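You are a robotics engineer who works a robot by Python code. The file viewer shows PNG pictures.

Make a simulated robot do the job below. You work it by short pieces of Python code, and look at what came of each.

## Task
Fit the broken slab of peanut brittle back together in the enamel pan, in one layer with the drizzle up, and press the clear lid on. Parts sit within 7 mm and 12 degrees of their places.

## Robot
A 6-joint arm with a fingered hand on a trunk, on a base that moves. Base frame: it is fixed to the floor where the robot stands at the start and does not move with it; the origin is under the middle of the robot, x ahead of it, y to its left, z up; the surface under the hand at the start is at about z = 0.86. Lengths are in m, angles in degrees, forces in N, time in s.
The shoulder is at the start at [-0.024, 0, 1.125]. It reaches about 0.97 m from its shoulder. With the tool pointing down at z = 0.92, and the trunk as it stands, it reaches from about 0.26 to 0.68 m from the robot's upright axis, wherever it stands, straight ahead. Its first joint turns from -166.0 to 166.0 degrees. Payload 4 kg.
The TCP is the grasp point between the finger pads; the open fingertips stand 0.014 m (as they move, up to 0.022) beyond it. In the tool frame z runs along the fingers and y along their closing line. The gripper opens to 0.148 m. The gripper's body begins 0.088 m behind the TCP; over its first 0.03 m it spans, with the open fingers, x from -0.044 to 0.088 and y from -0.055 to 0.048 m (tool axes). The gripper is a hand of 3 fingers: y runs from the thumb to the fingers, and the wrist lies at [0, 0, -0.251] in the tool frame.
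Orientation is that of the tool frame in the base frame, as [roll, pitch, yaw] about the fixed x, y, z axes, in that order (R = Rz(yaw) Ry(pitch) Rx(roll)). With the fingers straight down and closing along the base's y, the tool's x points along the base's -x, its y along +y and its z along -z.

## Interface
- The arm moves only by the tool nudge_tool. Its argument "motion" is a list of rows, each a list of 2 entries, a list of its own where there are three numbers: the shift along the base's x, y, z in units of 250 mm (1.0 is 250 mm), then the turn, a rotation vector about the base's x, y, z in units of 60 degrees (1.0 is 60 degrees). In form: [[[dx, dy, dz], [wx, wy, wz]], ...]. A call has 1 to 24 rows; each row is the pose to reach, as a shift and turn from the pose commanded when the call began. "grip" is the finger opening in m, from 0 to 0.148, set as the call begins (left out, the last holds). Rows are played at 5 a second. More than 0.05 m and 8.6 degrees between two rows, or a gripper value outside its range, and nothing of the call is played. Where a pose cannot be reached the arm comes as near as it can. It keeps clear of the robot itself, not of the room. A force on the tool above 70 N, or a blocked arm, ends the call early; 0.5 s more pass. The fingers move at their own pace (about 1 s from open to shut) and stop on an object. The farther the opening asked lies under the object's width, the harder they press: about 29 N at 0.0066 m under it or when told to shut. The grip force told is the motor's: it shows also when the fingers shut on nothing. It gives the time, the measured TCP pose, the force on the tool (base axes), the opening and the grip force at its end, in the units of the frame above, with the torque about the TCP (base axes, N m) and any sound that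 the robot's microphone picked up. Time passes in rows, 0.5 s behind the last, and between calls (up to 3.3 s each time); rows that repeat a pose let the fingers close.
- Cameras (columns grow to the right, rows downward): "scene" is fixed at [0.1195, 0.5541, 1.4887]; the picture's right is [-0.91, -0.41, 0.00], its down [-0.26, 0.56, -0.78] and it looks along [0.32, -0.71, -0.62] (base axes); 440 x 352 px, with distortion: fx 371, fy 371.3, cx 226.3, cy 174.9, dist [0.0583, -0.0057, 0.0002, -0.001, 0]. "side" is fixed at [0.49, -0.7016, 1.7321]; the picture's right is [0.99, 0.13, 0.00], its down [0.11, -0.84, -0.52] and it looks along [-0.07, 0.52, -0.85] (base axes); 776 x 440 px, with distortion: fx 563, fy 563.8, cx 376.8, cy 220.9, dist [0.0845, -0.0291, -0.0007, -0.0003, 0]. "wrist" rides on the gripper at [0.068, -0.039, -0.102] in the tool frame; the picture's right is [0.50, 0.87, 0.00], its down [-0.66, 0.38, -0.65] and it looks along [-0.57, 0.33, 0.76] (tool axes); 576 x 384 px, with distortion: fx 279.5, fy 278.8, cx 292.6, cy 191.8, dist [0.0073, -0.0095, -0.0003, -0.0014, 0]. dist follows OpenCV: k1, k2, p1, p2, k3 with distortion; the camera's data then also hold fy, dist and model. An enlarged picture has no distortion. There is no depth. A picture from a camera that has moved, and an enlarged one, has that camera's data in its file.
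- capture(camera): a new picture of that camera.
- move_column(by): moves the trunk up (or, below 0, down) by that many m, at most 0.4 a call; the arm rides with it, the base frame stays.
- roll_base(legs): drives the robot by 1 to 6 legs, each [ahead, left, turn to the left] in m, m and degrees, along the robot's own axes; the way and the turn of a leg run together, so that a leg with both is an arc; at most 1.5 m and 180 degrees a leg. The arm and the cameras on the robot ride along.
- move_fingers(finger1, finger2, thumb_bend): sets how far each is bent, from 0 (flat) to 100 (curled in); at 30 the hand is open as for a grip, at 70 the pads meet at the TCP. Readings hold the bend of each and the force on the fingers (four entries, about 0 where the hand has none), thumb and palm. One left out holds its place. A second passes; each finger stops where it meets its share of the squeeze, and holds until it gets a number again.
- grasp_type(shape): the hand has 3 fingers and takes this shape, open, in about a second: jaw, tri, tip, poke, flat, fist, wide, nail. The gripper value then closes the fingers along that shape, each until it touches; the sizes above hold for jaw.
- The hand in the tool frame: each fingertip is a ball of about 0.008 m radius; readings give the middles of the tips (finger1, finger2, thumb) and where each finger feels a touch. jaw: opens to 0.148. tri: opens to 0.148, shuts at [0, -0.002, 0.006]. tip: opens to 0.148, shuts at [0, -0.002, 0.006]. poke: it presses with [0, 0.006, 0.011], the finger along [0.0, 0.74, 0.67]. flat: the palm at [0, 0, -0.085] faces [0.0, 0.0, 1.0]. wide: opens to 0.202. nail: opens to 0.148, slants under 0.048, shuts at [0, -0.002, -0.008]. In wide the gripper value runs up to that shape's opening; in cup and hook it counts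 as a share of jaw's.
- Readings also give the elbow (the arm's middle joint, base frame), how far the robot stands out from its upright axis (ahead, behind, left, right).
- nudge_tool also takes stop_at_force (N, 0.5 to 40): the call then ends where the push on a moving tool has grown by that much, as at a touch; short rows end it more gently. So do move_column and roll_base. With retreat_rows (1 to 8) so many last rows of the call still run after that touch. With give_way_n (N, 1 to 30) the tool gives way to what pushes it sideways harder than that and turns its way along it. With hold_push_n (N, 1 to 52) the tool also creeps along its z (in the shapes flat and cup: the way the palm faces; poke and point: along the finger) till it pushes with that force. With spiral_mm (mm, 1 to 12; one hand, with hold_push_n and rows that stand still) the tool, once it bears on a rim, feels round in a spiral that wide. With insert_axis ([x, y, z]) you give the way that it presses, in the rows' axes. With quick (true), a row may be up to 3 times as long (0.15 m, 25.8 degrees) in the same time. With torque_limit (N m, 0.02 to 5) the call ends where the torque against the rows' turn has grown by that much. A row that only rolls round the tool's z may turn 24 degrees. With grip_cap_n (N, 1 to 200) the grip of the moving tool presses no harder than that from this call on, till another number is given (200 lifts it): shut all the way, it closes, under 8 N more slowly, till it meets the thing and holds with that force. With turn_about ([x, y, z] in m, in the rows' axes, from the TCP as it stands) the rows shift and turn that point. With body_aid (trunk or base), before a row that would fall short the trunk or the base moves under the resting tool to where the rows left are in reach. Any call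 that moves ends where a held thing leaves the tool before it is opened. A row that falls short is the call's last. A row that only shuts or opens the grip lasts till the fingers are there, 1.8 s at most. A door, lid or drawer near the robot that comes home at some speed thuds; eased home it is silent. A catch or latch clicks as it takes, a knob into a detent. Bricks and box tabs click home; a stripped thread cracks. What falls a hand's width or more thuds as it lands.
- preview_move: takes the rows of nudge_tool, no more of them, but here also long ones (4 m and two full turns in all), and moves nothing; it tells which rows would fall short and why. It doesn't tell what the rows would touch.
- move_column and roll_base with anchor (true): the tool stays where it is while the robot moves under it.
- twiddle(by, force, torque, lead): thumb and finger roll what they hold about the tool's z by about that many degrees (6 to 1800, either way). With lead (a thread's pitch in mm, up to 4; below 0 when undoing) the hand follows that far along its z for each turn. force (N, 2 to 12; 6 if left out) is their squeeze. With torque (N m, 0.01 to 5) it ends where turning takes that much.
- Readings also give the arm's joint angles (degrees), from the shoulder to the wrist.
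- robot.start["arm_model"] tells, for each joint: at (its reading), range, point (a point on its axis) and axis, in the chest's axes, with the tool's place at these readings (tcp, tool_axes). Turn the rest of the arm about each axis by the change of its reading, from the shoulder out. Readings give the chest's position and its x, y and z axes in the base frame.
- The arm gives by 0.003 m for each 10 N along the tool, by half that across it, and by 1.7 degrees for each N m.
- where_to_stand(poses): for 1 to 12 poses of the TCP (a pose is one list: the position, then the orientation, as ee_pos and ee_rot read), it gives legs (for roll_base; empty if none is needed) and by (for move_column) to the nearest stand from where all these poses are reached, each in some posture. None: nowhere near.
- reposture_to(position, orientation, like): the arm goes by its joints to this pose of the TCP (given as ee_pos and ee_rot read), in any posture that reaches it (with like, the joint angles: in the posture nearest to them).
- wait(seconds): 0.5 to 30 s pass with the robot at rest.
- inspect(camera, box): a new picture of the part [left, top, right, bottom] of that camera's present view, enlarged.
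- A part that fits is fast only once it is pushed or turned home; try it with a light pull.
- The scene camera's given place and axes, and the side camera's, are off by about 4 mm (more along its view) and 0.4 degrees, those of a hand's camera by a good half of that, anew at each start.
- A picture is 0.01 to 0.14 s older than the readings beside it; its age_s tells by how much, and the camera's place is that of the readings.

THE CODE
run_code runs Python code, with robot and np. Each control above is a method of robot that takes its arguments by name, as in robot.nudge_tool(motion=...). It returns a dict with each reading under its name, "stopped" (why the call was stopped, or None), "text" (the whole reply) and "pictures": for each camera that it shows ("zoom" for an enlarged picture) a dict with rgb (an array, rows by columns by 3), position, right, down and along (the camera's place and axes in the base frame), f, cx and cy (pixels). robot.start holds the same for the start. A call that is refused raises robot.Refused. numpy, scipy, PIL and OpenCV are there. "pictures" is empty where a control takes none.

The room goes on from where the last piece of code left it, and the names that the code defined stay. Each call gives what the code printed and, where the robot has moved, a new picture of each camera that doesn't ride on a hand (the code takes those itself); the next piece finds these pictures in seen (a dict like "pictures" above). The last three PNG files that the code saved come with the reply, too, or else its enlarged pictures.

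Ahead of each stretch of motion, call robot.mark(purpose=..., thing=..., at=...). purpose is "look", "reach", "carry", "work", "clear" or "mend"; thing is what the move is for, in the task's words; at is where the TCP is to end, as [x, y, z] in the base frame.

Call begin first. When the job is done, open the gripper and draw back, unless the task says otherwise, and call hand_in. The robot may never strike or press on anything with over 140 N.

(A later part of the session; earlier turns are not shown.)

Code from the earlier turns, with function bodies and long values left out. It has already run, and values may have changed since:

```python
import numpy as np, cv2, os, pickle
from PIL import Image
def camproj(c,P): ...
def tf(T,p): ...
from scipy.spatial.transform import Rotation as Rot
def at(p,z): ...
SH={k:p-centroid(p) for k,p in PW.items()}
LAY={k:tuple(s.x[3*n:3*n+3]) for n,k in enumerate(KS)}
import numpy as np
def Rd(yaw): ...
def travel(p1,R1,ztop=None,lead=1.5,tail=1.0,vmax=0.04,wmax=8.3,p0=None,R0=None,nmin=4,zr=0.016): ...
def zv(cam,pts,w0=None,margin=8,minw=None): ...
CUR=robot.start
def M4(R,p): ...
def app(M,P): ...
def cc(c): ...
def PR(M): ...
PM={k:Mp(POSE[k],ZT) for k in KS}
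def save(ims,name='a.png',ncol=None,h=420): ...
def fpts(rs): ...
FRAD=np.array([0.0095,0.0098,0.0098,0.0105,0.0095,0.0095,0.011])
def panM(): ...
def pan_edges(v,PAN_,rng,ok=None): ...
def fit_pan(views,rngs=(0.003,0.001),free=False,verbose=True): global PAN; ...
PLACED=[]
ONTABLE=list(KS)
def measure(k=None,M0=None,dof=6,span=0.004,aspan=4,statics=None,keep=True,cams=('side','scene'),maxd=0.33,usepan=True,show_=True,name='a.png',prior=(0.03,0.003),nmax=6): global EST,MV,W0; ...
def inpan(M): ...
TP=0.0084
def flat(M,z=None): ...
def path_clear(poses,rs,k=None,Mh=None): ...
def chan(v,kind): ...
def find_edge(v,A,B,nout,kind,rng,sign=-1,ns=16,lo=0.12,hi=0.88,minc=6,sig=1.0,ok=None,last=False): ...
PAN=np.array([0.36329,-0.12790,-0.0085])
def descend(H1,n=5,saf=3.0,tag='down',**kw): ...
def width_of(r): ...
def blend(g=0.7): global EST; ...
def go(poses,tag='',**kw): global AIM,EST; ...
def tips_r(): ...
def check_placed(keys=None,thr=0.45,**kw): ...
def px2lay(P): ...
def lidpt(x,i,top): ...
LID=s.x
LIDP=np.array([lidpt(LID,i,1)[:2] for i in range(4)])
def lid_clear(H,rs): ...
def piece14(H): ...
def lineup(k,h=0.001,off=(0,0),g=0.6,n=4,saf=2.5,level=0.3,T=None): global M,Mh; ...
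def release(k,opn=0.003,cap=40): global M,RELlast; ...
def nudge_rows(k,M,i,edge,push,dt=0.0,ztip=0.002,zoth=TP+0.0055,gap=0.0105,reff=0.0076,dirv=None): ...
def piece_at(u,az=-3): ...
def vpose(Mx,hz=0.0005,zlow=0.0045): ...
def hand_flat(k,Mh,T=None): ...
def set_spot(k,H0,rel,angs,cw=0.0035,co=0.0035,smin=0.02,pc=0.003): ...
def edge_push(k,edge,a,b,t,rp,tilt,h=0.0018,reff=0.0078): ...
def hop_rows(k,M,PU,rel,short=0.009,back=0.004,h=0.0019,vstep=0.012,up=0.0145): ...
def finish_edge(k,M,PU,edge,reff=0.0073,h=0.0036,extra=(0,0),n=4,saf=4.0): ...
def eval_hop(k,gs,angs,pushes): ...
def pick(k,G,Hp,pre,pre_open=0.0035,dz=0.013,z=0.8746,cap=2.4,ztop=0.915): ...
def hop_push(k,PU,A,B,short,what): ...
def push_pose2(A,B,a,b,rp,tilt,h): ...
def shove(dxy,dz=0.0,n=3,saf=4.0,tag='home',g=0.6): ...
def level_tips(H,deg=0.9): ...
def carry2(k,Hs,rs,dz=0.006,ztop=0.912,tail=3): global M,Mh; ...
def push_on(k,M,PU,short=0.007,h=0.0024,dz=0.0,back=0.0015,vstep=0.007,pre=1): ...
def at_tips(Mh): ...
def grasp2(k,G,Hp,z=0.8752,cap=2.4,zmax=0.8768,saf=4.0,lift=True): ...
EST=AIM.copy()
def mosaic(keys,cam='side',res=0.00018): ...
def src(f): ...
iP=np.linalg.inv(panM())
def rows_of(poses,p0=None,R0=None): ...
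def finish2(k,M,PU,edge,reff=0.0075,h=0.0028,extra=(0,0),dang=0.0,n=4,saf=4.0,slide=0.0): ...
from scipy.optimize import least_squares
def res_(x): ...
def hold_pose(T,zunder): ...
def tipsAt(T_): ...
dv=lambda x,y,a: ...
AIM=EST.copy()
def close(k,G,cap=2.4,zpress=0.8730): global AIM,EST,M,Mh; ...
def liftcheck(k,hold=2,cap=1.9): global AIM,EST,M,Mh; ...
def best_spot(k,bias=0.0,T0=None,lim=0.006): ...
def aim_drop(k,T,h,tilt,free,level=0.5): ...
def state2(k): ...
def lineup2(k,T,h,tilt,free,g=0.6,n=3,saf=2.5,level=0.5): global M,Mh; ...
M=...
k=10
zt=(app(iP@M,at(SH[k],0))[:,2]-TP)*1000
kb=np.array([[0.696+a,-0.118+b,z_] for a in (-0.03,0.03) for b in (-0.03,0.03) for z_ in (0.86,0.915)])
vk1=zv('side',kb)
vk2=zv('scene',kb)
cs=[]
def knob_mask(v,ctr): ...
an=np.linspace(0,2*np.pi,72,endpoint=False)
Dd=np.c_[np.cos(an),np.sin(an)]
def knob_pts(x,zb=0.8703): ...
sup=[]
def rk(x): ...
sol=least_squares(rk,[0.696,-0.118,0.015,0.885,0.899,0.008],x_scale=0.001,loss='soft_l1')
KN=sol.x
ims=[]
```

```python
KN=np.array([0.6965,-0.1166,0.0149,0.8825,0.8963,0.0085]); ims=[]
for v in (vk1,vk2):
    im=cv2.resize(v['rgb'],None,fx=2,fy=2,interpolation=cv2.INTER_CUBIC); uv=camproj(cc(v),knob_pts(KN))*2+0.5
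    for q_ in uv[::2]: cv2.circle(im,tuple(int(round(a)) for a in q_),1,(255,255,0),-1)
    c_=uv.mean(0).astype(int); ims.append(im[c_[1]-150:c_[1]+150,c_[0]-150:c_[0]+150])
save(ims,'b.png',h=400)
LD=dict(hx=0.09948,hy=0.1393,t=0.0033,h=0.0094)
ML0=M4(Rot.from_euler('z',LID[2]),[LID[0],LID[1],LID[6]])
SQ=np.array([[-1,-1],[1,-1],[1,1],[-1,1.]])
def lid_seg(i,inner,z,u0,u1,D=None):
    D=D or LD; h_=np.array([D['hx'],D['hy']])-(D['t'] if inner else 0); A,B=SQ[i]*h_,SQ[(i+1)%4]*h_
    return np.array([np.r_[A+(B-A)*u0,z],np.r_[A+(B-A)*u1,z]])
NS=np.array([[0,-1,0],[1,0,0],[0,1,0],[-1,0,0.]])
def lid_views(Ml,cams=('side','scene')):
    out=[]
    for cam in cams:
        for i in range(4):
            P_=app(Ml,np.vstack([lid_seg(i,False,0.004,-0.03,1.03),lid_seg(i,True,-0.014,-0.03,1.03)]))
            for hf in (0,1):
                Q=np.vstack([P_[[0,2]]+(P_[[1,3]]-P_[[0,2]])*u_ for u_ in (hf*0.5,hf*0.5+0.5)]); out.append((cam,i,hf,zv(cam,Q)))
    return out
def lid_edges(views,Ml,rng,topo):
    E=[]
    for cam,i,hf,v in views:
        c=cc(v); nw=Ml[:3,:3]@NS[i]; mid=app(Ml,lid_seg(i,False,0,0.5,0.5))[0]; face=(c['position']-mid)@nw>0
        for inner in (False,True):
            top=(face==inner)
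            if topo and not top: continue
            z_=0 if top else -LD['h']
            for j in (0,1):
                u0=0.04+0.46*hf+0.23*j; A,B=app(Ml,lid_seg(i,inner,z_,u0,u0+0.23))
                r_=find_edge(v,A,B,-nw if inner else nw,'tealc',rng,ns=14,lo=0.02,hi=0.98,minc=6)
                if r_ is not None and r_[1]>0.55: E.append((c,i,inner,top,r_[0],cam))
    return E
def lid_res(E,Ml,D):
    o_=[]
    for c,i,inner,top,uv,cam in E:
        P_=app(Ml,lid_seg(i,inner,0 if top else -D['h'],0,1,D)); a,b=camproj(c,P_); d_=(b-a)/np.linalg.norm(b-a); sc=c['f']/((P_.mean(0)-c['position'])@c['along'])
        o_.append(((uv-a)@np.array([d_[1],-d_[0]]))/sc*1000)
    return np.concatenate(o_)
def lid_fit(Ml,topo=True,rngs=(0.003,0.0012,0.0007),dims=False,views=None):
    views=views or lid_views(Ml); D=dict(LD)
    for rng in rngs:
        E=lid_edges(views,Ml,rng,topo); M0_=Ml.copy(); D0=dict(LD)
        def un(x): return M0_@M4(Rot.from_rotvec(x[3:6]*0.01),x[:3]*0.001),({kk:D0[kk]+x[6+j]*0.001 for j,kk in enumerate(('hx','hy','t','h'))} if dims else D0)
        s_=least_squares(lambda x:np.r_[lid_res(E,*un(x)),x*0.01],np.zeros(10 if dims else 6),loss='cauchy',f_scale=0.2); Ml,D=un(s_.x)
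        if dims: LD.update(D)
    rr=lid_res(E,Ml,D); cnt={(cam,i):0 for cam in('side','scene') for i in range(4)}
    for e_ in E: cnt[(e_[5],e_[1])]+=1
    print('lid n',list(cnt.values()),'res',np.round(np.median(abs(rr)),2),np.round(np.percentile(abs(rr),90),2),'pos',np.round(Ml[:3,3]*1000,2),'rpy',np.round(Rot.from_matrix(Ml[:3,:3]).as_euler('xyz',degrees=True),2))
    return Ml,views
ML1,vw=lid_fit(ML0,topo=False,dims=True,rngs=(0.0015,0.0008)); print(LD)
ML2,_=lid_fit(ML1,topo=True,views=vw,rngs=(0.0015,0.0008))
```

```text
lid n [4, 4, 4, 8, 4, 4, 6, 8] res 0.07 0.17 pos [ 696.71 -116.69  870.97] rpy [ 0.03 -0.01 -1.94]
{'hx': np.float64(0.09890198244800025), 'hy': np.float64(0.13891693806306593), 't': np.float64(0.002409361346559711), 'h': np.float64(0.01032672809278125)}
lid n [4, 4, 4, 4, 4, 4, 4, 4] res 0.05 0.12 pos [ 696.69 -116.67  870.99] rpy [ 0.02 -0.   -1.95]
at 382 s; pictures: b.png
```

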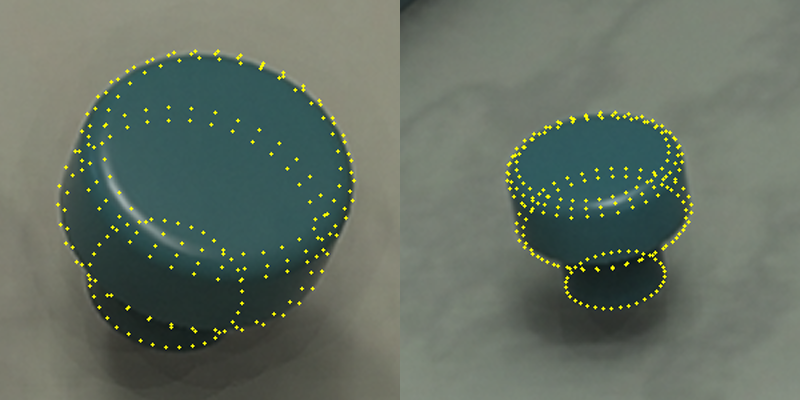

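```python
RELlast=tips_r(); p0,R0=PR(EST); pk=np.array([0.6967,-0.1166,0.8852]); Rk=Rd(100.0)
pre=[(p0+[0,0,z_],R0) for z_ in (0.004,0.013)]
path=pre+travel(pk+[0,0,0.022],Rk,ztop=0.926,lead=0.7,tail=1.5,p0=pre[-1][0],R0=R0,zr=0.012)
print(len(path),np.round([p_ for p_,R in path],3).tolist()); print(path_clear(path,0.031))
tx=robot.preview_move(motion=rows_of(path+[(pk,Rk)],p0,R0))['text']; print(tx[:100])
for p_,R in path:
    P_=app(M4(R,p_),fpts(np.full(3,0.031))); print(round((np.hypot(np.maximum(0,np.linalg.norm(P_[...,:2]-pk[:2],axis=-1)-0.015),np.maximum(0,P_[...,2]-0.8965))-FRAD).min()*1000),end=' ')
```

```text
15 [[0.373, -0.088, 0.893], [0.373, -0.088, 0.902], [0.374, -0.088, 0.91], [0.389, -0.089, 0.924], [0.421, -0.092, 0.926], [0.458, -0.095, 0.926], [0.495, -0.099, 0.926], [0.531, -0.102, 0.926], [0.568, -0.105, 0.926], [0.605, -0.108, 0.926], [0.642, -0.112, 0.926], [0.676, -0.115, 0.926], [0.694, -0.116, 0.924], [0.697, -0.117, 0.913], [0.697, -0.117, 0.907]]
[40 43 48 48 31 29 30 33 56 47 16  6  6  5  5]
every row is in reach
fingertips at the last pose, as now bent (base frame): [[0.705, -0.092, 0.88],
263 265 266 255 224 188 153 118 86 53 25 17 19 12 9
at 382 s; pictures: scene, side
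```

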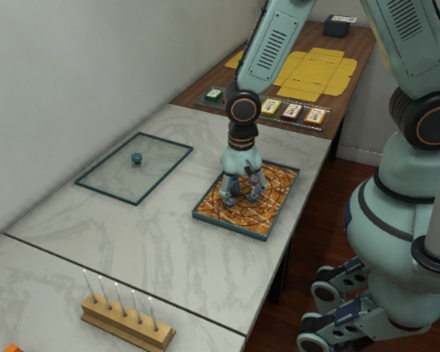

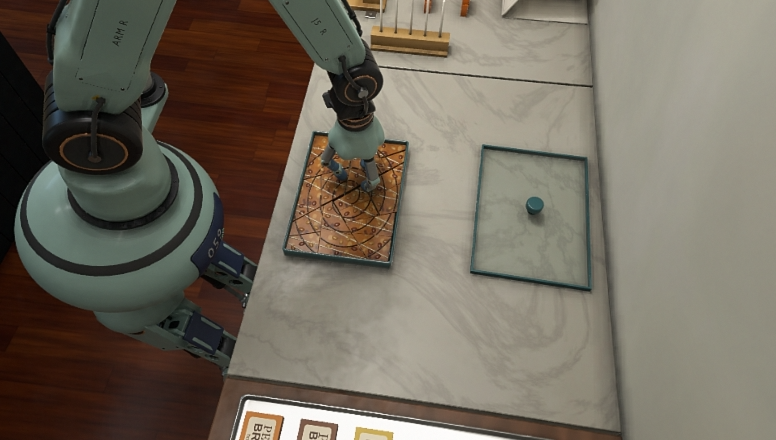

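```python
robot.mark(purpose='clear',thing='piece of brittle (10)',at=[float(x) for x in pre[-1][0]])
go(pre,'leave')
robot.mark(purpose='reach',thing='knob of the clear lid',at=[float(x) for x in pk])
go(path[2:],'over',grip=width_of(0.031),grip_cap_n=40)
r=robot.capture(camera='wrist'); w_=r['pictures']['wrist']; Image.fromarray(cv2.resize(w_['rgb'],None,fx=2,fy=2,interpolation=cv2.INTER_CUBIC)).save('c.png')
try: measure(show_=False)
except Exception as ex: print('measure',ex)
check_placed(name='b.png',thr=0.6)
```

```text
leave t 382.9 pos [0.3713, -0.0888, 0.9017] rot [-179.9, -0.4, 100.2] F [0.0, -0.2, 0.4] w 0.0419 gf 0.1 bend [60.0, 59.0, 59.0] r [27.2 27.9 27.7] z [4.7 5.9 5.8] ff [0.1, 0.0, 0.0, 0.0, 0.0, 0.0] j7 16.1 
over t 385.9 pos [0.6989, -0.1197, 0.9063] rot [179.8, -0.1, 99.7] F [-0.4, 0.6, 1.0] w 0.0483 gf 0.0 bend [57.0, 57.0, 57.0] r [31.6 31.5 31.2] z [5.  5.6 6.6] ff [0.0, 0.0, 0.1, 0.0, 0.0, 0.0] j7 -0.6 
measure cannot access local variable 's' where it is not associated with a value
pan: n 34 sides [0, 1, 2, 3] res 0.044 moved [-0.  0.  0.] []
8 dev [ 0.24  0.34 -0.  ] change [ 0.26  0.32 -0.03] n 6 [0, 1, 2, 3] res 0.09/0.21 
7 dev [0.37 0.18 0.01] change [ 0.27  0.16 -0.02] n 6 [0, 1, 2, 3] res 0.06/0.33 
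6 dev [ 0.14 -0.46  0.02] change [ 0.03 -0.42 -0.01] n 5 [0, 2, 3] res 0.10/0.31 
5 dev [0.1  0.01 0.02] change [ 0.02 -0.01 -0.01] n 7 [0, 1, 2, 3] res 0.10/0.27 
3 dev [ 0.18 -0.01  0.04] change [ 0.14 -0.04  0.01] n 6 [0, 1, 2, 3] res 0.04/0.24 
9 dev [0.15 0.47 0.08] change [0.14 0.45 0.05] n 7 [0, 1, 2, 3] res 0.09/0.25 
15 dev [-0.12  0.34 -0.09] change [-0.11  0.35 -0.12] n 7 [0, 1, 2, 3] res 0.06/0.39 
11 dev [-0.12  0.03 -0.1 ] change [-0.13  0.03 -0.13] n 8 [0, 1, 2, 3] res 0.14/0.35 
14 dev [-0.34  0.18 -0.29] change [-0.33  0.23 -0.32] n 6 [0, 1, 2, 3] res 0.07/0.35 
17 dev [-0.15  0.12  0.2 ] change [-0.16  0.16  0.17] n 6 [0, 1, 2, 3] res 0.04/0.24 
16 dev [-0.06  0.13 -0.01] change [-0.1   0.18 -0.04] n 7 [0, 1, 2, 3] res 0.09/0.32 
4 dev [-0.05  0.05  0.03] change [-0.11  0.1   0.  ] n 6 [0, 1, 2, 3] res 0.11/0.19 
19 dev [ 0.03 -0.04  0.17] change [-0.06  0.01  0.14] n 7 [0, 1, 2, 3] res 0.05/0.32 
18 dev [0.29 0.34 0.09] change [0.19 0.36 0.06] n 6 [0, 1, 2, 3] res 0.14/0.33 
12 dev [ 0.1  -0.23 -0.24] change [ 0.02 -0.2  -0.27] n 9 [0, 1, 2, 3, 4] res 0.11/0.37 
2 dev [-0.12  0.26  0.33] change [-0.15  0.29  0.3 ] n 7 [0, 1, 2, 3] res 0.08/0.38 
1 dev [0.02 0.04 0.07] change [-0.02  0.06  0.04] n 8 [0, 1, 2, 3] res 0.11/0.27 
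13 dev [0.14 0.06 0.2 ] change [0.09 0.06 0.17] n 7 [0, 1, 2, 3] res 0.05/0.32 
10 dev [ 1.22 -1.52  0.17] change [-0.01  0.04 -0.1 ] n 6 [0, 1, 2] res 0.15/0.32
at 386 s; pictures: scene, side, c.png, b.png
```

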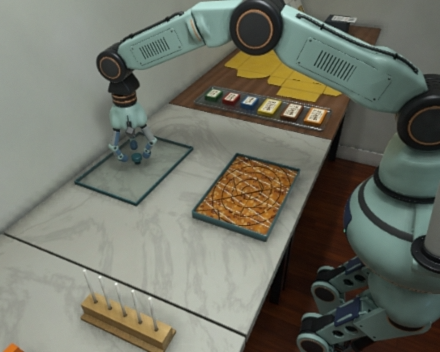

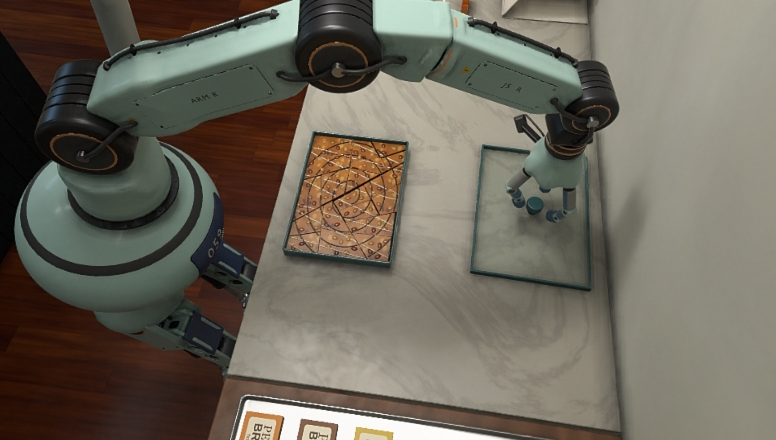

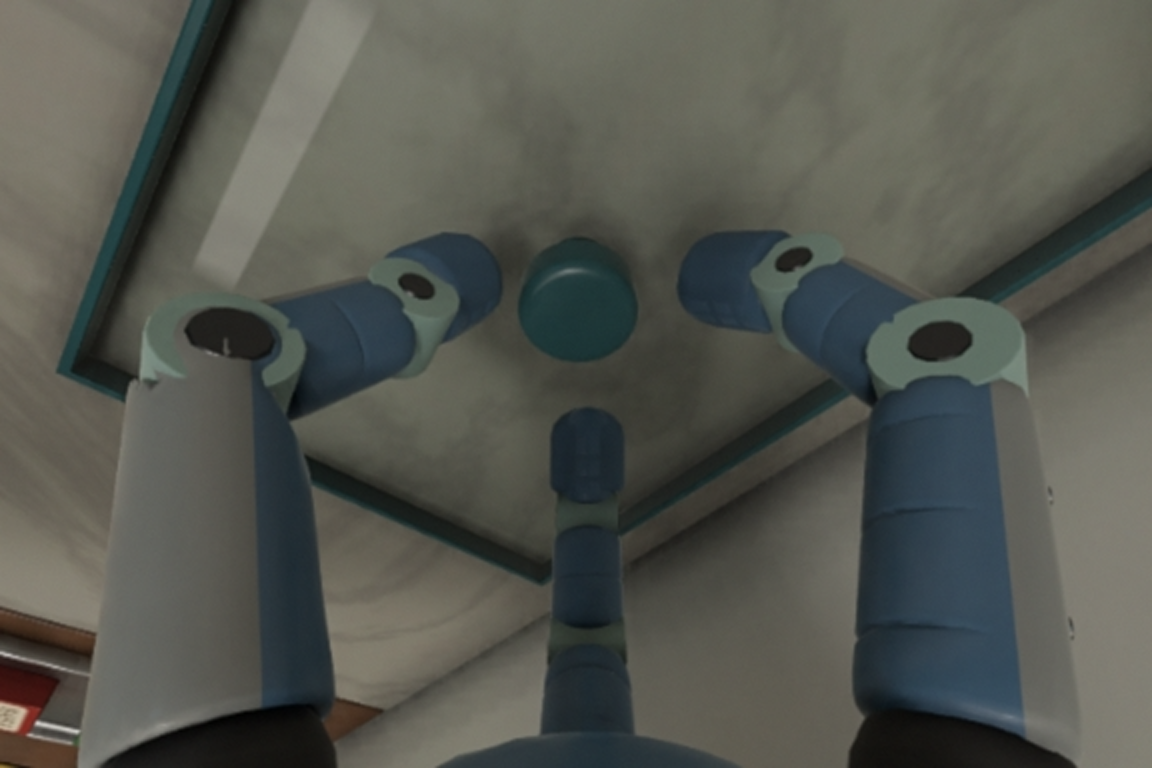

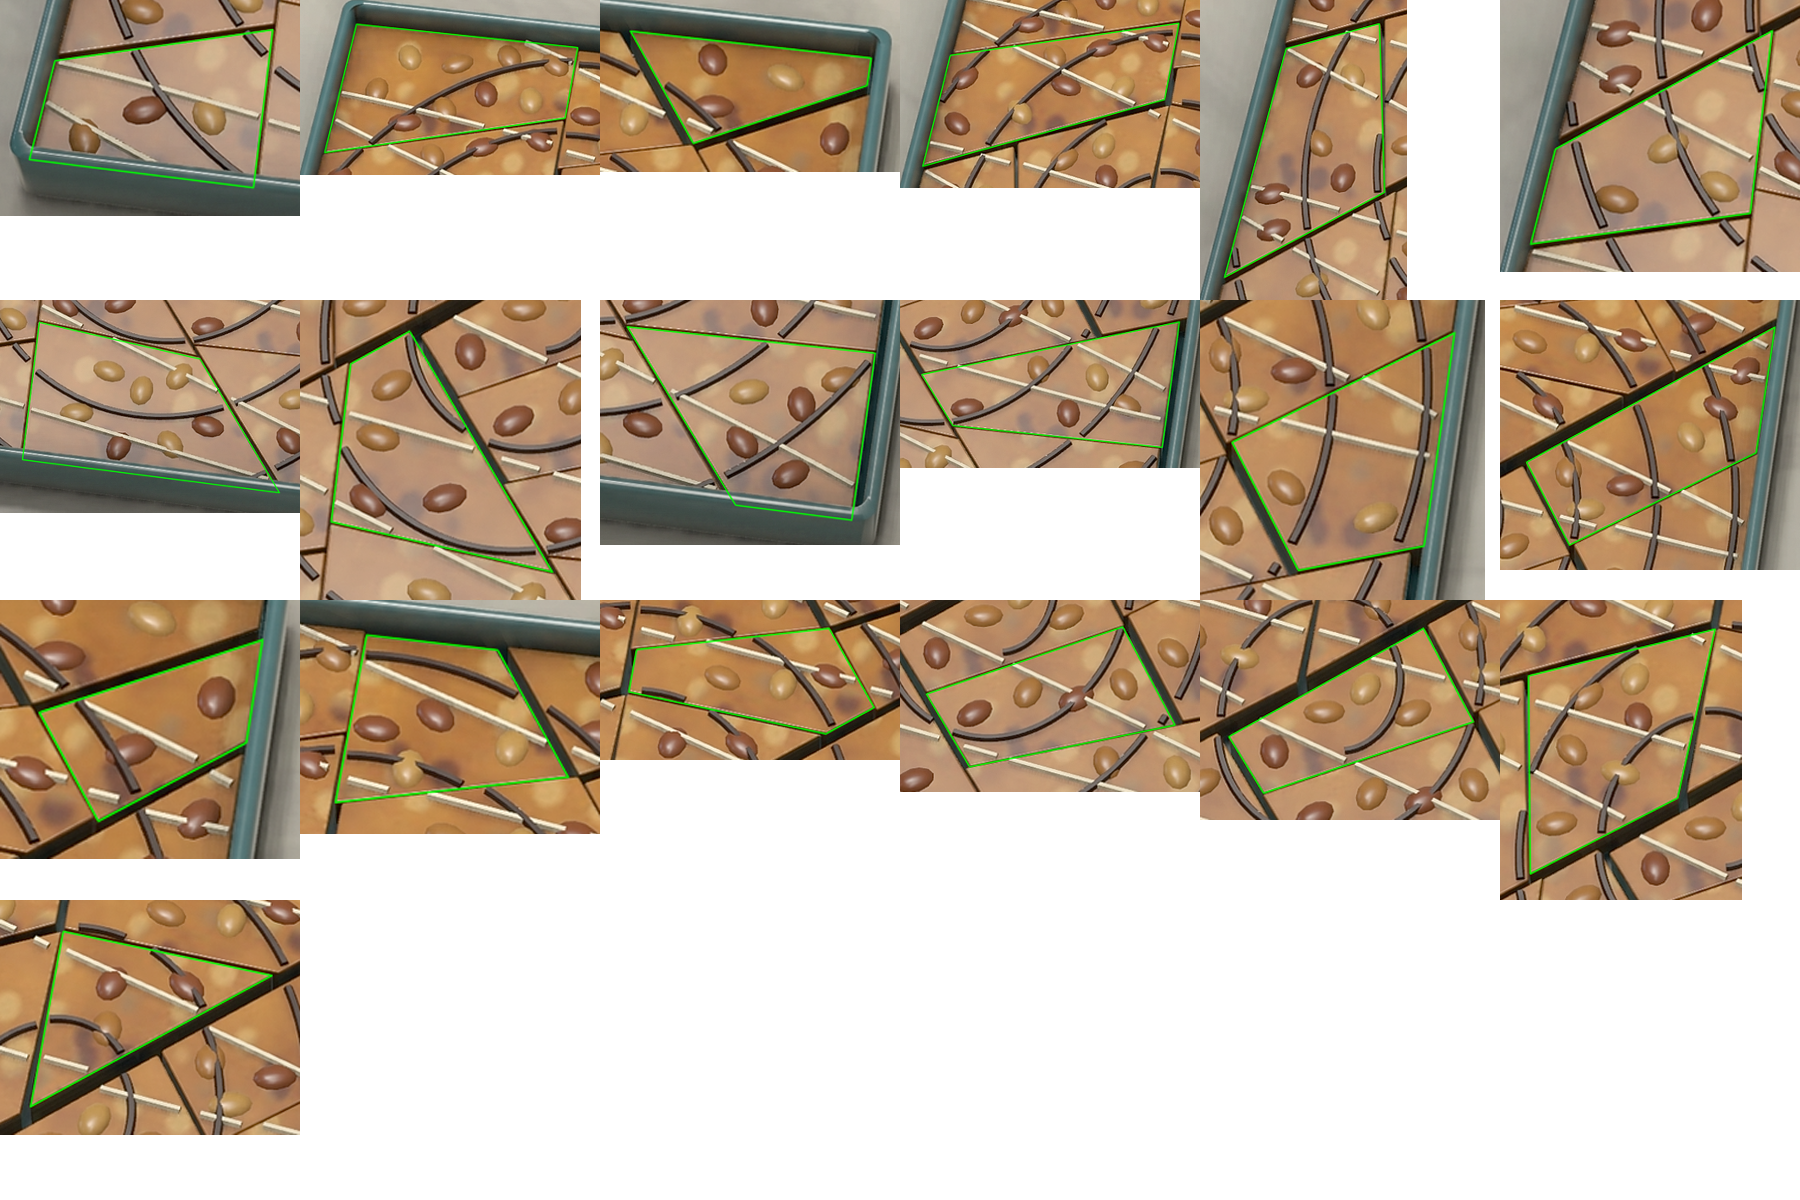

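```python
pts=app(panM(),np.array([[a*0.1,b*0.14,0.01] for a in (-1,1) for b in (-1,1)])); v=zv('side',pts); Image.fromarray(cv2.resize(v['rgb'],None,fx=1.8,fy=1.8,interpolation=cv2.INTER_CUBIC)).save('b.png')
EST=AIM.copy(); EST[:3,3]+=[0.0030,-0.0008,-0.0005]; blend(0.7)
descend(M4(Rk,pk),n=5,saf=3.0,tag='down'); print(CUR.get('touch'))
r=robot.inspect(camera='wrist',box=[190,80,390,230]); Image.fromarray(r['pictures']['zoom']['rgb']).save('c.png')
```

```text
down t 387.4 pos [0.6947, -0.1174, 0.8853] rot [179.8, -0.1, 99.7] F [-0.4, 0.5, 0.3] w 0.0483 gf 0.0 bend [57.0, 57.0, 57.0] r [31.6 31.5 31.2] z [5.  5.6 6.6] ff [0.0, 0.0, 0.1, 0.0, 0.1, 0.0] j7 -0.4 
None
at 387 s; pictures: scene, side, b.png, c.png
```

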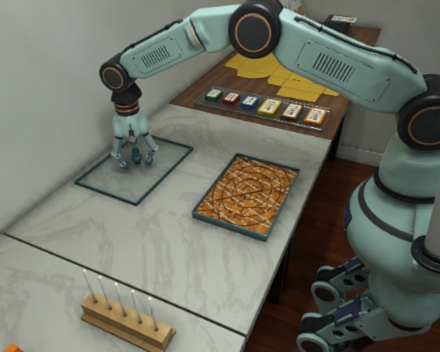

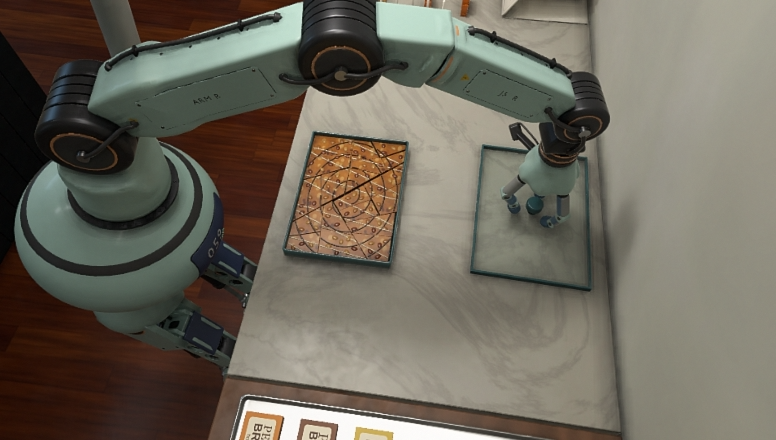

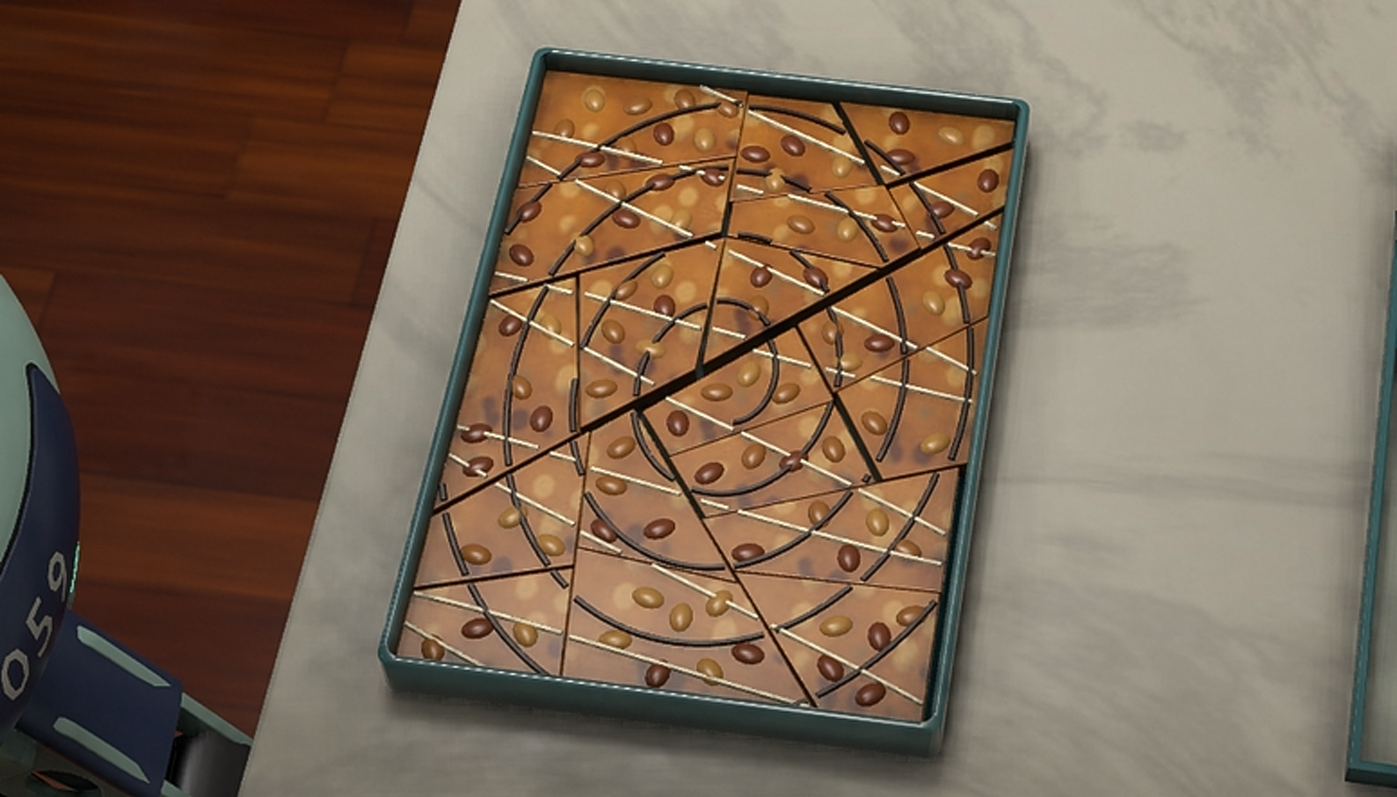

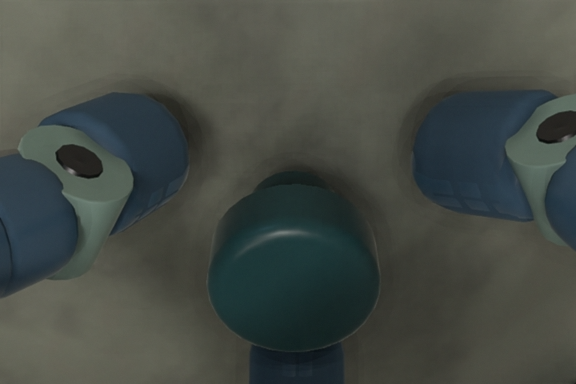

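```python
p0,R0=PR(EST)
go([(p0,R0)]*4,'close',grip=0.014,grip_cap_n=18); print(CUR.get('touch'))
ML,_=lid_fit(ML2,topo=False,rngs=(0.003,0.001))
robot.mark(purpose='carry',thing='clear lid onto the pan',at=[float(PAN[0]),float(PAN[1]),0.9])
go([(p0+[0,0,z_],R0) for z_ in (0.002,0.006,0.012,0.016)],'lift'); print(CUR.get('touch'))
Mx=ML.copy(); Mx[2,3]+=0.015; ML,_=lid_fit(Mx,topo=False,rngs=(0.004,0.0015,0.0008))
```

```text
close t 388.9 pos [0.6946, -0.1175, 0.8849] rot [179.9, 0.1, 99.7] F [-0.6, -1.3, -0.1] w 0.0227 gf 17.7 bend [66.0, 65.0, 64.0] r [16.6 17.7 17.1] z [4.8 4.3 4.8] ff [12.7, 22.0, 0.1, 0.0, 22.0, 0.0] j7 -0.2 
[[0.0119, 0.0075, 0.0014], [-0.0124, 0.0075, 0.0061], [-0.0005, -0.0148, 0.0044]]
lid n [4, 4, 2, 8, 3, 2, 6, 8] res 0.06 0.16 pos [ 697.9  -116.03  871.6 ] rpy [ 0.3 -0.  -1.9]
lift t 390.2 pos [0.6948, -0.1159, 0.9025] rot [179.8, -0.1, 99.6] F [-0.5, -0.1, -2.9] w 0.0227 gf 18.3 bend [66.0, 65.0, 64.0] r [15.6 17.7 17.1] z [3.6 4.3 4.8] ff [13.8, 22.4, 0.1, 0.0, 22.9, 0.1] j7 -0.3 
[[0.0119, 0.0088, 0.0013], [-0.0121, 0.0084, 0.0048], [0.0007, -0.0149, 0.004]]
lid n [4, 4, 2, 8, 3, 2, 8, 8] res 0.05 0.11 pos [ 696.67 -115.51  888.74] rpy [ 1.32 -0.62 -1.73]
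at 390 s; pictures: scene, side, 3686_zoom.png, 3687_zoom.png, 3688_zoom.png
```

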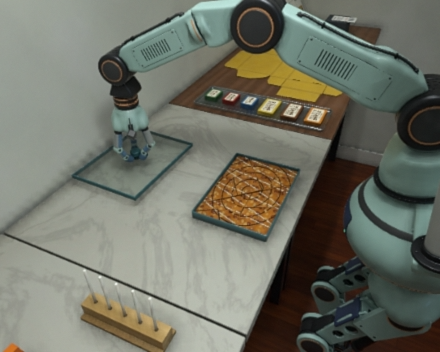

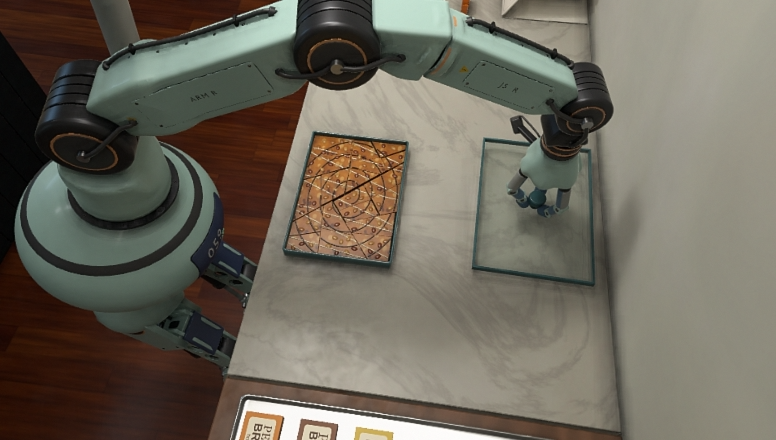

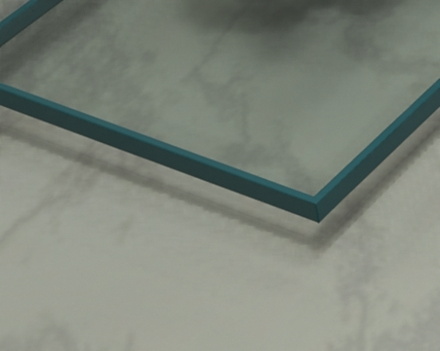

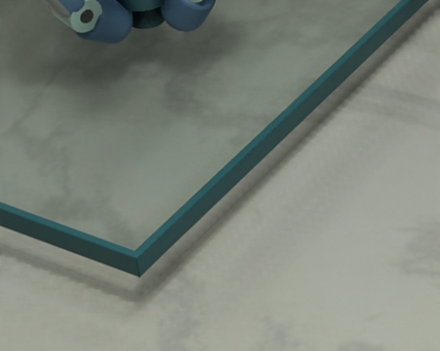

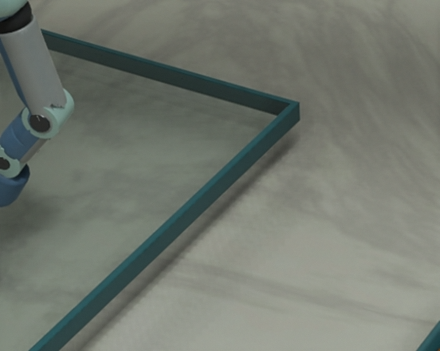

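```python
MLh=np.linalg.inv(EST)@ML; Pm=panM(); yawP=np.arctan2(-Pm[1,0],-Pm[0,0]); print(np.round(Pm[:3,3],4),np.degrees(yawP))
ZR=0.8825
def lid_T(h,dxy=(0,0)): return M4(Rot.from_euler('z',yawP),[Pm[0,3]+dxy[0],Pm[1,3]+dxy[1],ZR+LD['h']+h])
Hs=lid_T(0.007)@np.linalg.inv(MLh); p1,R1=PR(Hs); p0,R0=PR(EST)
path=travel(p1,R1,ztop=p1[2]+0.007,lead=0.7,tail=2.0,p0=p0,R0=R0,zr=0.010,vmax=0.032)
for p_,R in path:
    Ml=M4(R,p_)@MLh; cz=app(Ml,np.c_[SQ*[LD['hx'],LD['hy']],np.full(4,-LD['h'])]); print(np.round(p_,3),'skirt over rim',round((cz[:,2].min()-ZR)*1000,1),'left x',round(cz[:,0].min(),3))
tx=robot.preview_move(motion=rows_of(path,p0,R0))['text']; print(tx[:60])
if tx.startswith('every'):
    r=go(path,'carry'); ML,vw=lid_fit(EST@MLh,topo=True,rngs=(0.003,0.0015,0.0008))
    def lid_dev(Ml):
        d_=np.linalg.inv(lid_T(0))@Ml; cz=app(Ml,np.c_[SQ*[LD['hx'],LD['hy']],np.full(4,-LD['h'])])
        print('lid dev',np.round(d_[:3,3]*1000,2),np.round(Rot.from_matrix(d_[:3,:3]).as_euler('xyz',degrees=True),2),'skirt corners over rim',np.round((cz[:,2]-ZR)*1000,1))
    lid_dev(ML)
    def lid_show(Ml,name='a.png'):
        ims=[]
        for cam in ('side','scene'):
            P_=app(Ml,np.array([[a*0.105,b*0.145,z_] for a in(-1,1) for b in(-1,1) for z_ in(0.002,-0.03)])); v=zv(cam,P_); im=cv2.resize(v['rgb'],None,fx=2,fy=2,interpolation=cv2.INTER_CUBIC)
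            uv=camproj(cc(v),app(Ml,np.c_[SQ*[LD['hx'],LD['hy']],np.zeros(4)]))*2+0.5; cv2.polylines(im,[np.round(uv*16).astype(np.int32)],True,(255,255,0),1,cv2.LINE_AA,4)
            x0,x1=int(max(0,uv[:,0].min()-60)),int(uv[:,0].max()+60); ims.append(im[:,x0:x1])
        save(ims,name,h=800)
    lid_show(ML)
```

```text
[ 0.3633 -0.128   0.8646] -0.49632693490634233
[ 0.696 -0.117  0.908] skirt over rim -1.9 left x 0.593
[ 0.684 -0.117  0.918] skirt over rim 8.2 left x 0.581
[ 0.658 -0.118  0.919] skirt over rim 10.3 left x 0.556
[ 0.629 -0.119  0.919] skirt over rim 10.7 left x 0.527
[ 0.599 -0.12   0.919] skirt over rim 11.0 left x 0.497
[ 0.57  -0.121  0.919] skirt over rim 11.4 left x 0.468
[ 0.54  -0.122  0.919] skirt over rim 11.7 left x 0.439
[ 0.511 -0.123  0.919] skirt over rim 12.1 left x 0.409
[ 0.481 -0.124  0.919] skirt over rim 12.5 left x 0.38
[ 0.452 -0.126  0.919] skirt over rim 12.8 left x 0.351
[ 0.422 -0.127  0.919] skirt over rim 13.2 left x 0.322
[ 0.393 -0.128  0.919] skirt over rim 13.5 left x 0.292
[ 0.371 -0.128  0.919] skirt over rim 13.9 left x 0.271
[ 0.364 -0.129  0.919] skirt over rim 13.4 left x 0.263
[ 0.364 -0.129  0.915] skirt over rim 9.3 left x 0.263
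[ 0.364 -0.129  0.912] skirt over rim 7.0 left x 0.263
every row is in reach
fingertips at the last pose, as now be
carry t 393.7 pos [0.3612, -0.1277, 0.9137] rot [-179.4, 1.1, 100.8] F [0.7, 0.5, -3.2] w 0.0226 gf 18.1 bend [67.0, 65.0, 64.0] r [14.3 17.2 17.1] z [4.2 5.  4.8] ff [14.9, 29.9, 0.0, 0.0, 28.4, 0.0] j7 12.5 
lid n [4, 4, 2, 4, 2, 4, 4, 3] res 0.13 0.25 pos [ 362.4  -127.52  901.57] rpy [ 0.18 -0.25 -2.41]
lid dev [-0.92  0.43  8.75] [ 0.18 -0.25 -1.91] skirt corners over rim [7.9 8.7 9.6 8.8]
at 394 s; pictures: scene, side, a.png
```

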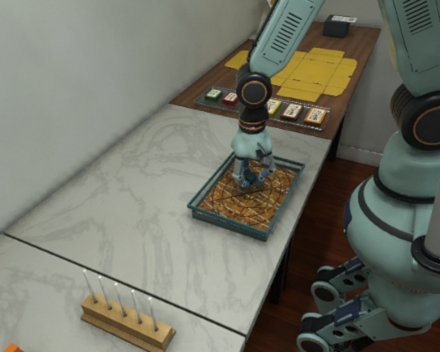

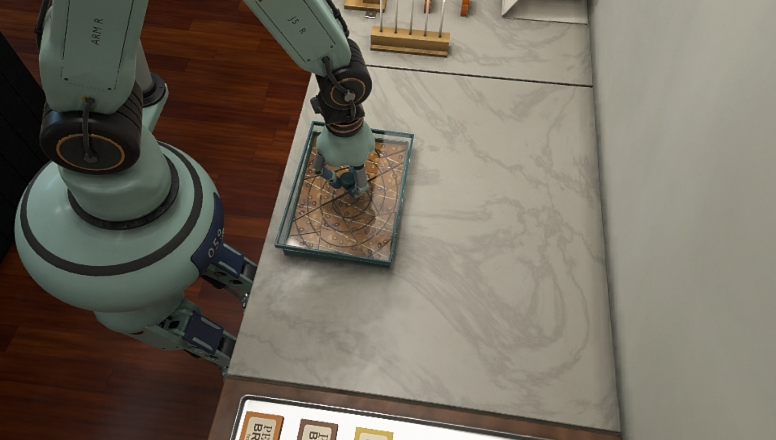

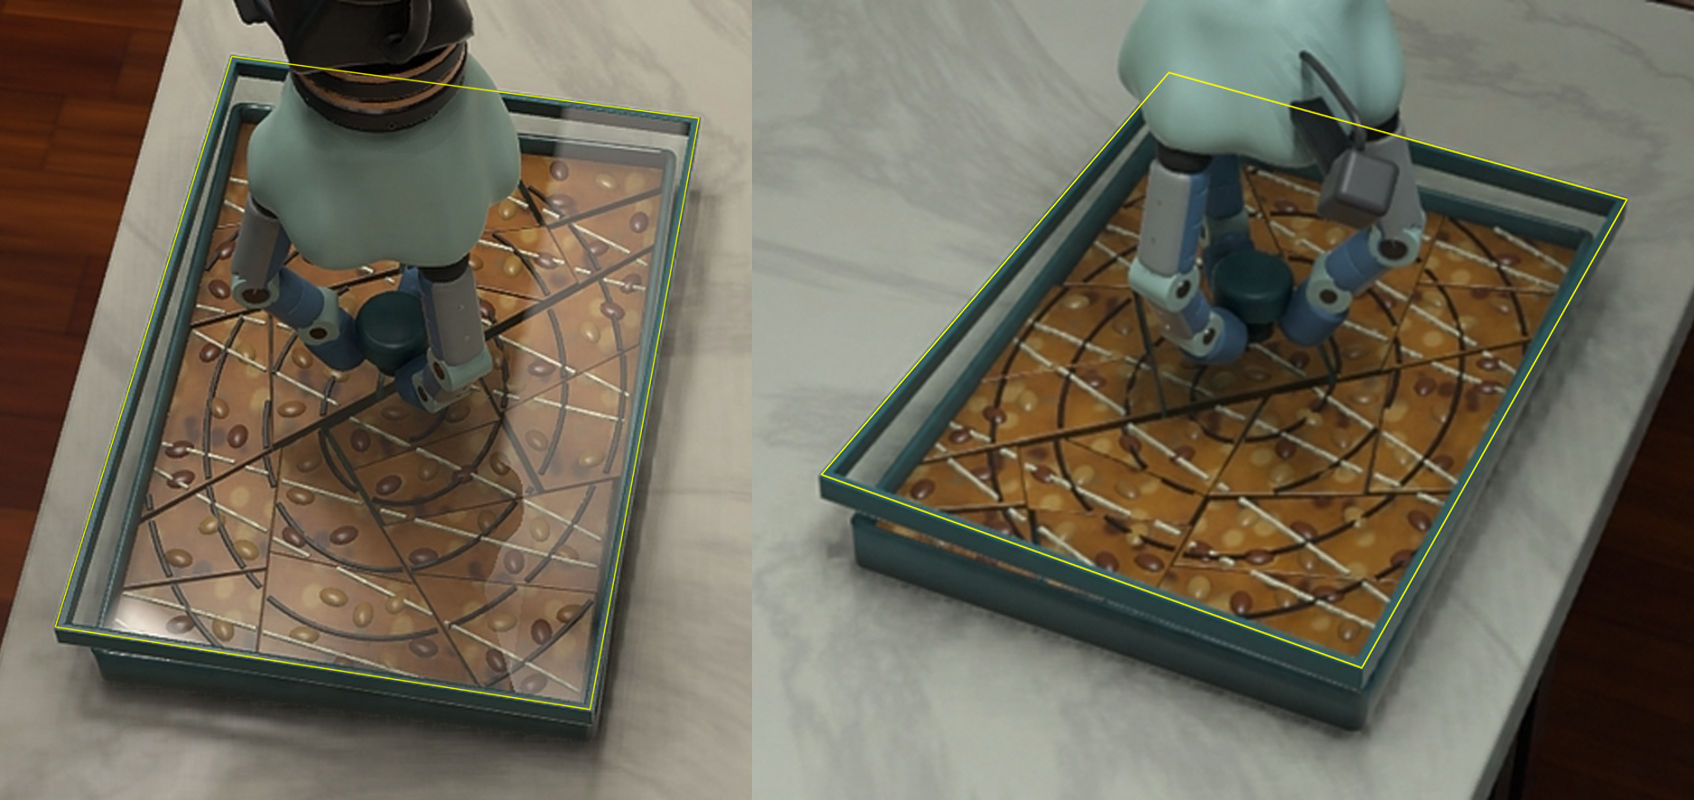

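```python
ML,vw=lid_fit(ML,topo=True,rngs=(0.001,0.0006)); lid_dev(ML)
def lid_move(h,g=0.8,n=4,saf=4.0,tag='line up',gy=1.0):
    global ML,MLh,EST
    # the part of the miss that is arm friction is not corrected in full
    Mt=lid_T(h); Mc=ML.copy(); pred=EST@MLh; Mc[:3,3]=pred[:3,3]+(ML[:3,3]-pred[:3,3])*g
    MLh=np.linalg.inv(EST)@Mc; r=descend(Mt@np.linalg.inv(MLh),n=n,saf=saf,tag=tag)
    Mx=EST@MLh; ML,_=lid_fit(Mx,topo=True,rngs=(0.0025,0.0012,0.0007)); lid_dev(ML); return r
lid_move(0.0025,g=0.7); lid_show(ML)
```

```text
lid n [4, 4, 2, 4, 2, 4, 4, 3] res 0.15 0.27 pos [ 362.41 -127.56  901.59] rpy [ 0.19 -0.27 -2.41]
lid dev [-0.91  0.39  8.76] [ 0.19 -0.27 -1.92] skirt corners over rim [7.8 8.8 9.7 8.7]
line up t 395.0 pos [0.3611, -0.1287, 0.9073] rot [-179.1, 1.1, 103.0] F [-0.4, -0.7, -1.5] w 0.0226 gf 18.2 bend [67.0, 65.0, 64.0] r [16.1 17.2 17.1] z [3.8 5.  4.8] ff [14.9, 30.0, 0.0, 0.0, 29.1, 0.0] j7 10.5 
lid n [4, 4, 3, 4, 2, 4, 4, 1] res 0.14 0.26 pos [ 363.05 -127.68  894.56] rpy [ 0.13  0.03 -0.03]
lid dev [-0.27  0.28  1.74] [0.13 0.03 0.47] skirt corners over rim [1.5 1.4 2.  2.1]
at 395 s; pictures: scene, side, a.png
```

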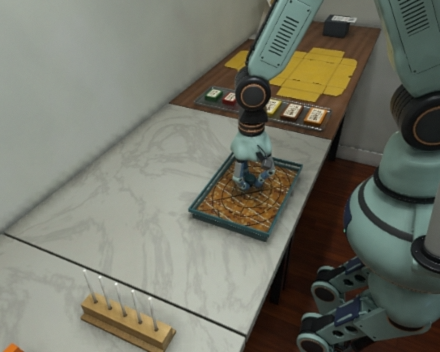

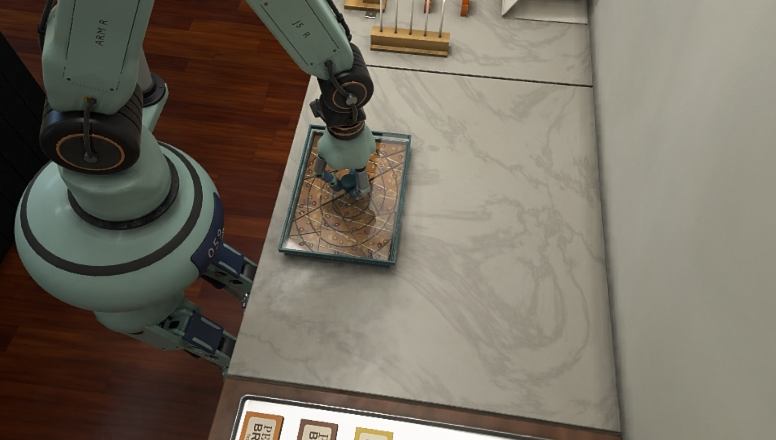

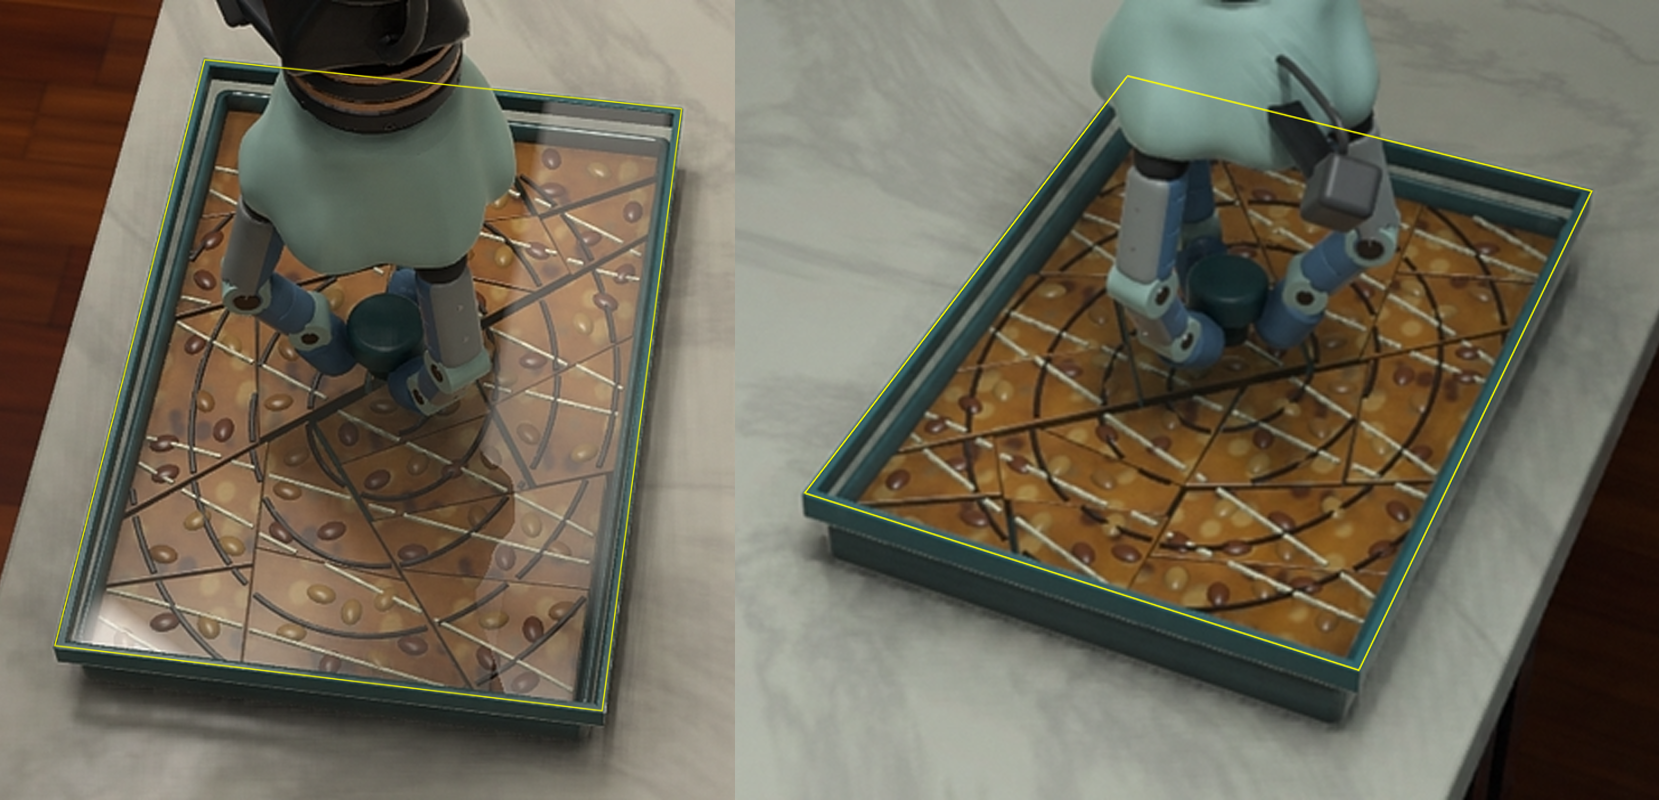

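```python
MLh=np.linalg.inv(EST)@ML
H0=lid_T(0.0016)@np.linalg.inv(MLh); H0[:3,:3]=(Rot.from_euler('z',0.08,degrees=True)*PR(H0)[1]).as_matrix(); p1,R1=PR(H0)
rows=[(p1,R1),(p1-[0,0,0.0005],R1)]+[(p1-[0,0,z_],R1) for z_ in (0.002,0.004,0.006,0.008,0.0095)]
r=go(rows,'set on',stop_at_force=6.0); print({a:b for a,b in CUR.items() if a in('sound','sounds','moment')}); print(r['text'][:900])
Mx=EST@MLh; Mx[2,3]=ML[2,3]+CUR['ee_pos'][2]-0.9073
ML,_=lid_fit(Mx,topo=True,rngs=(0.0025,0.0012,0.0007)); lid_dev(ML); lid_show(ML)
```

```text
set on t 397.1 pos [0.3618, -0.1277, 0.9009] rot [-179.0, 1.2, 102.5] F [-0.4, 0.1, -2.4] w 0.0228 gf 18.3 bend [67.0, 65.0, 64.0] r [16.1 17.2 17.1] z [3.8 5.  4.8] ff [15.6, 29.1, 0.0, 0.0, 29.5, 0.0] j7 11.3 STOP stopped in row 7: the force on the tool changed by as much as was asked; the commanded pose now lies on the row's line, as far along as the tool got
{'moment': [-0.01, -0.01, 0.03]}
time: 397.1
ee_pos: [0.3618, -0.1277, 0.9009]
ee_rot: [-179.0, 1.2, 102.5]
force: [-0.4, 0.1, -2.4]
moment: [-0.01, -0.01, 0.03]
width: 0.0228
grasp_force: 18.3
shape: jaw
bend: [67.0, 65.0, 64.0]
finger forces: [15.6, 29.1, 0.0, 0.0, 29.5, 0.0]
fingertips: [[0.014, 0.008, 0.0038], [-0.0146, 0.009, 0.005], [-0.0005, -0.0171, 0.0048]]
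touch: [[0.0108, 0.0073, 0.0015], [-0.0125, 0.0087, 0.006], [0.0014, -0.0155, 0.0049]]
joint angles: [-16.4, 15.7, 0.0, 134.5, -8.0, 23.8, 11.3]
elbow: [0.2086, -0.1816, 1.4571]
joints allow a turn about the tool's z of: [160.0, -180.0]
trunk travel left (down, up): [-0.275, 0.042]
robot x, y, heading: [0.0541, -0.222, 0.4]
stands out: [0.368, 0.278, 0.353, 0.26]
chest position: [0.0002, -0.2202, 1.1286]
chest axes: [[0.9912, 0.0009, -0.1323], [-0.0009, 1.0, 0.0], [0.1323, 0.0001, 0.9912]]
stopped in row 7: the force on the tool changed by as much as was ask
lid n [4, 4, 2, 4, 2, 4, 4, 4] res 0.16 0.35 pos [ 363.21 -127.81  887.76] rpy [-0.02  0.01 -0.36]
lid dev [-0.11  0.14 -5.07] [-0.02  0.01  0.14] skirt corners over rim [-5.  -5.  -5.1 -5.1]
at 397 s; pictures: scene, side, a.png
```

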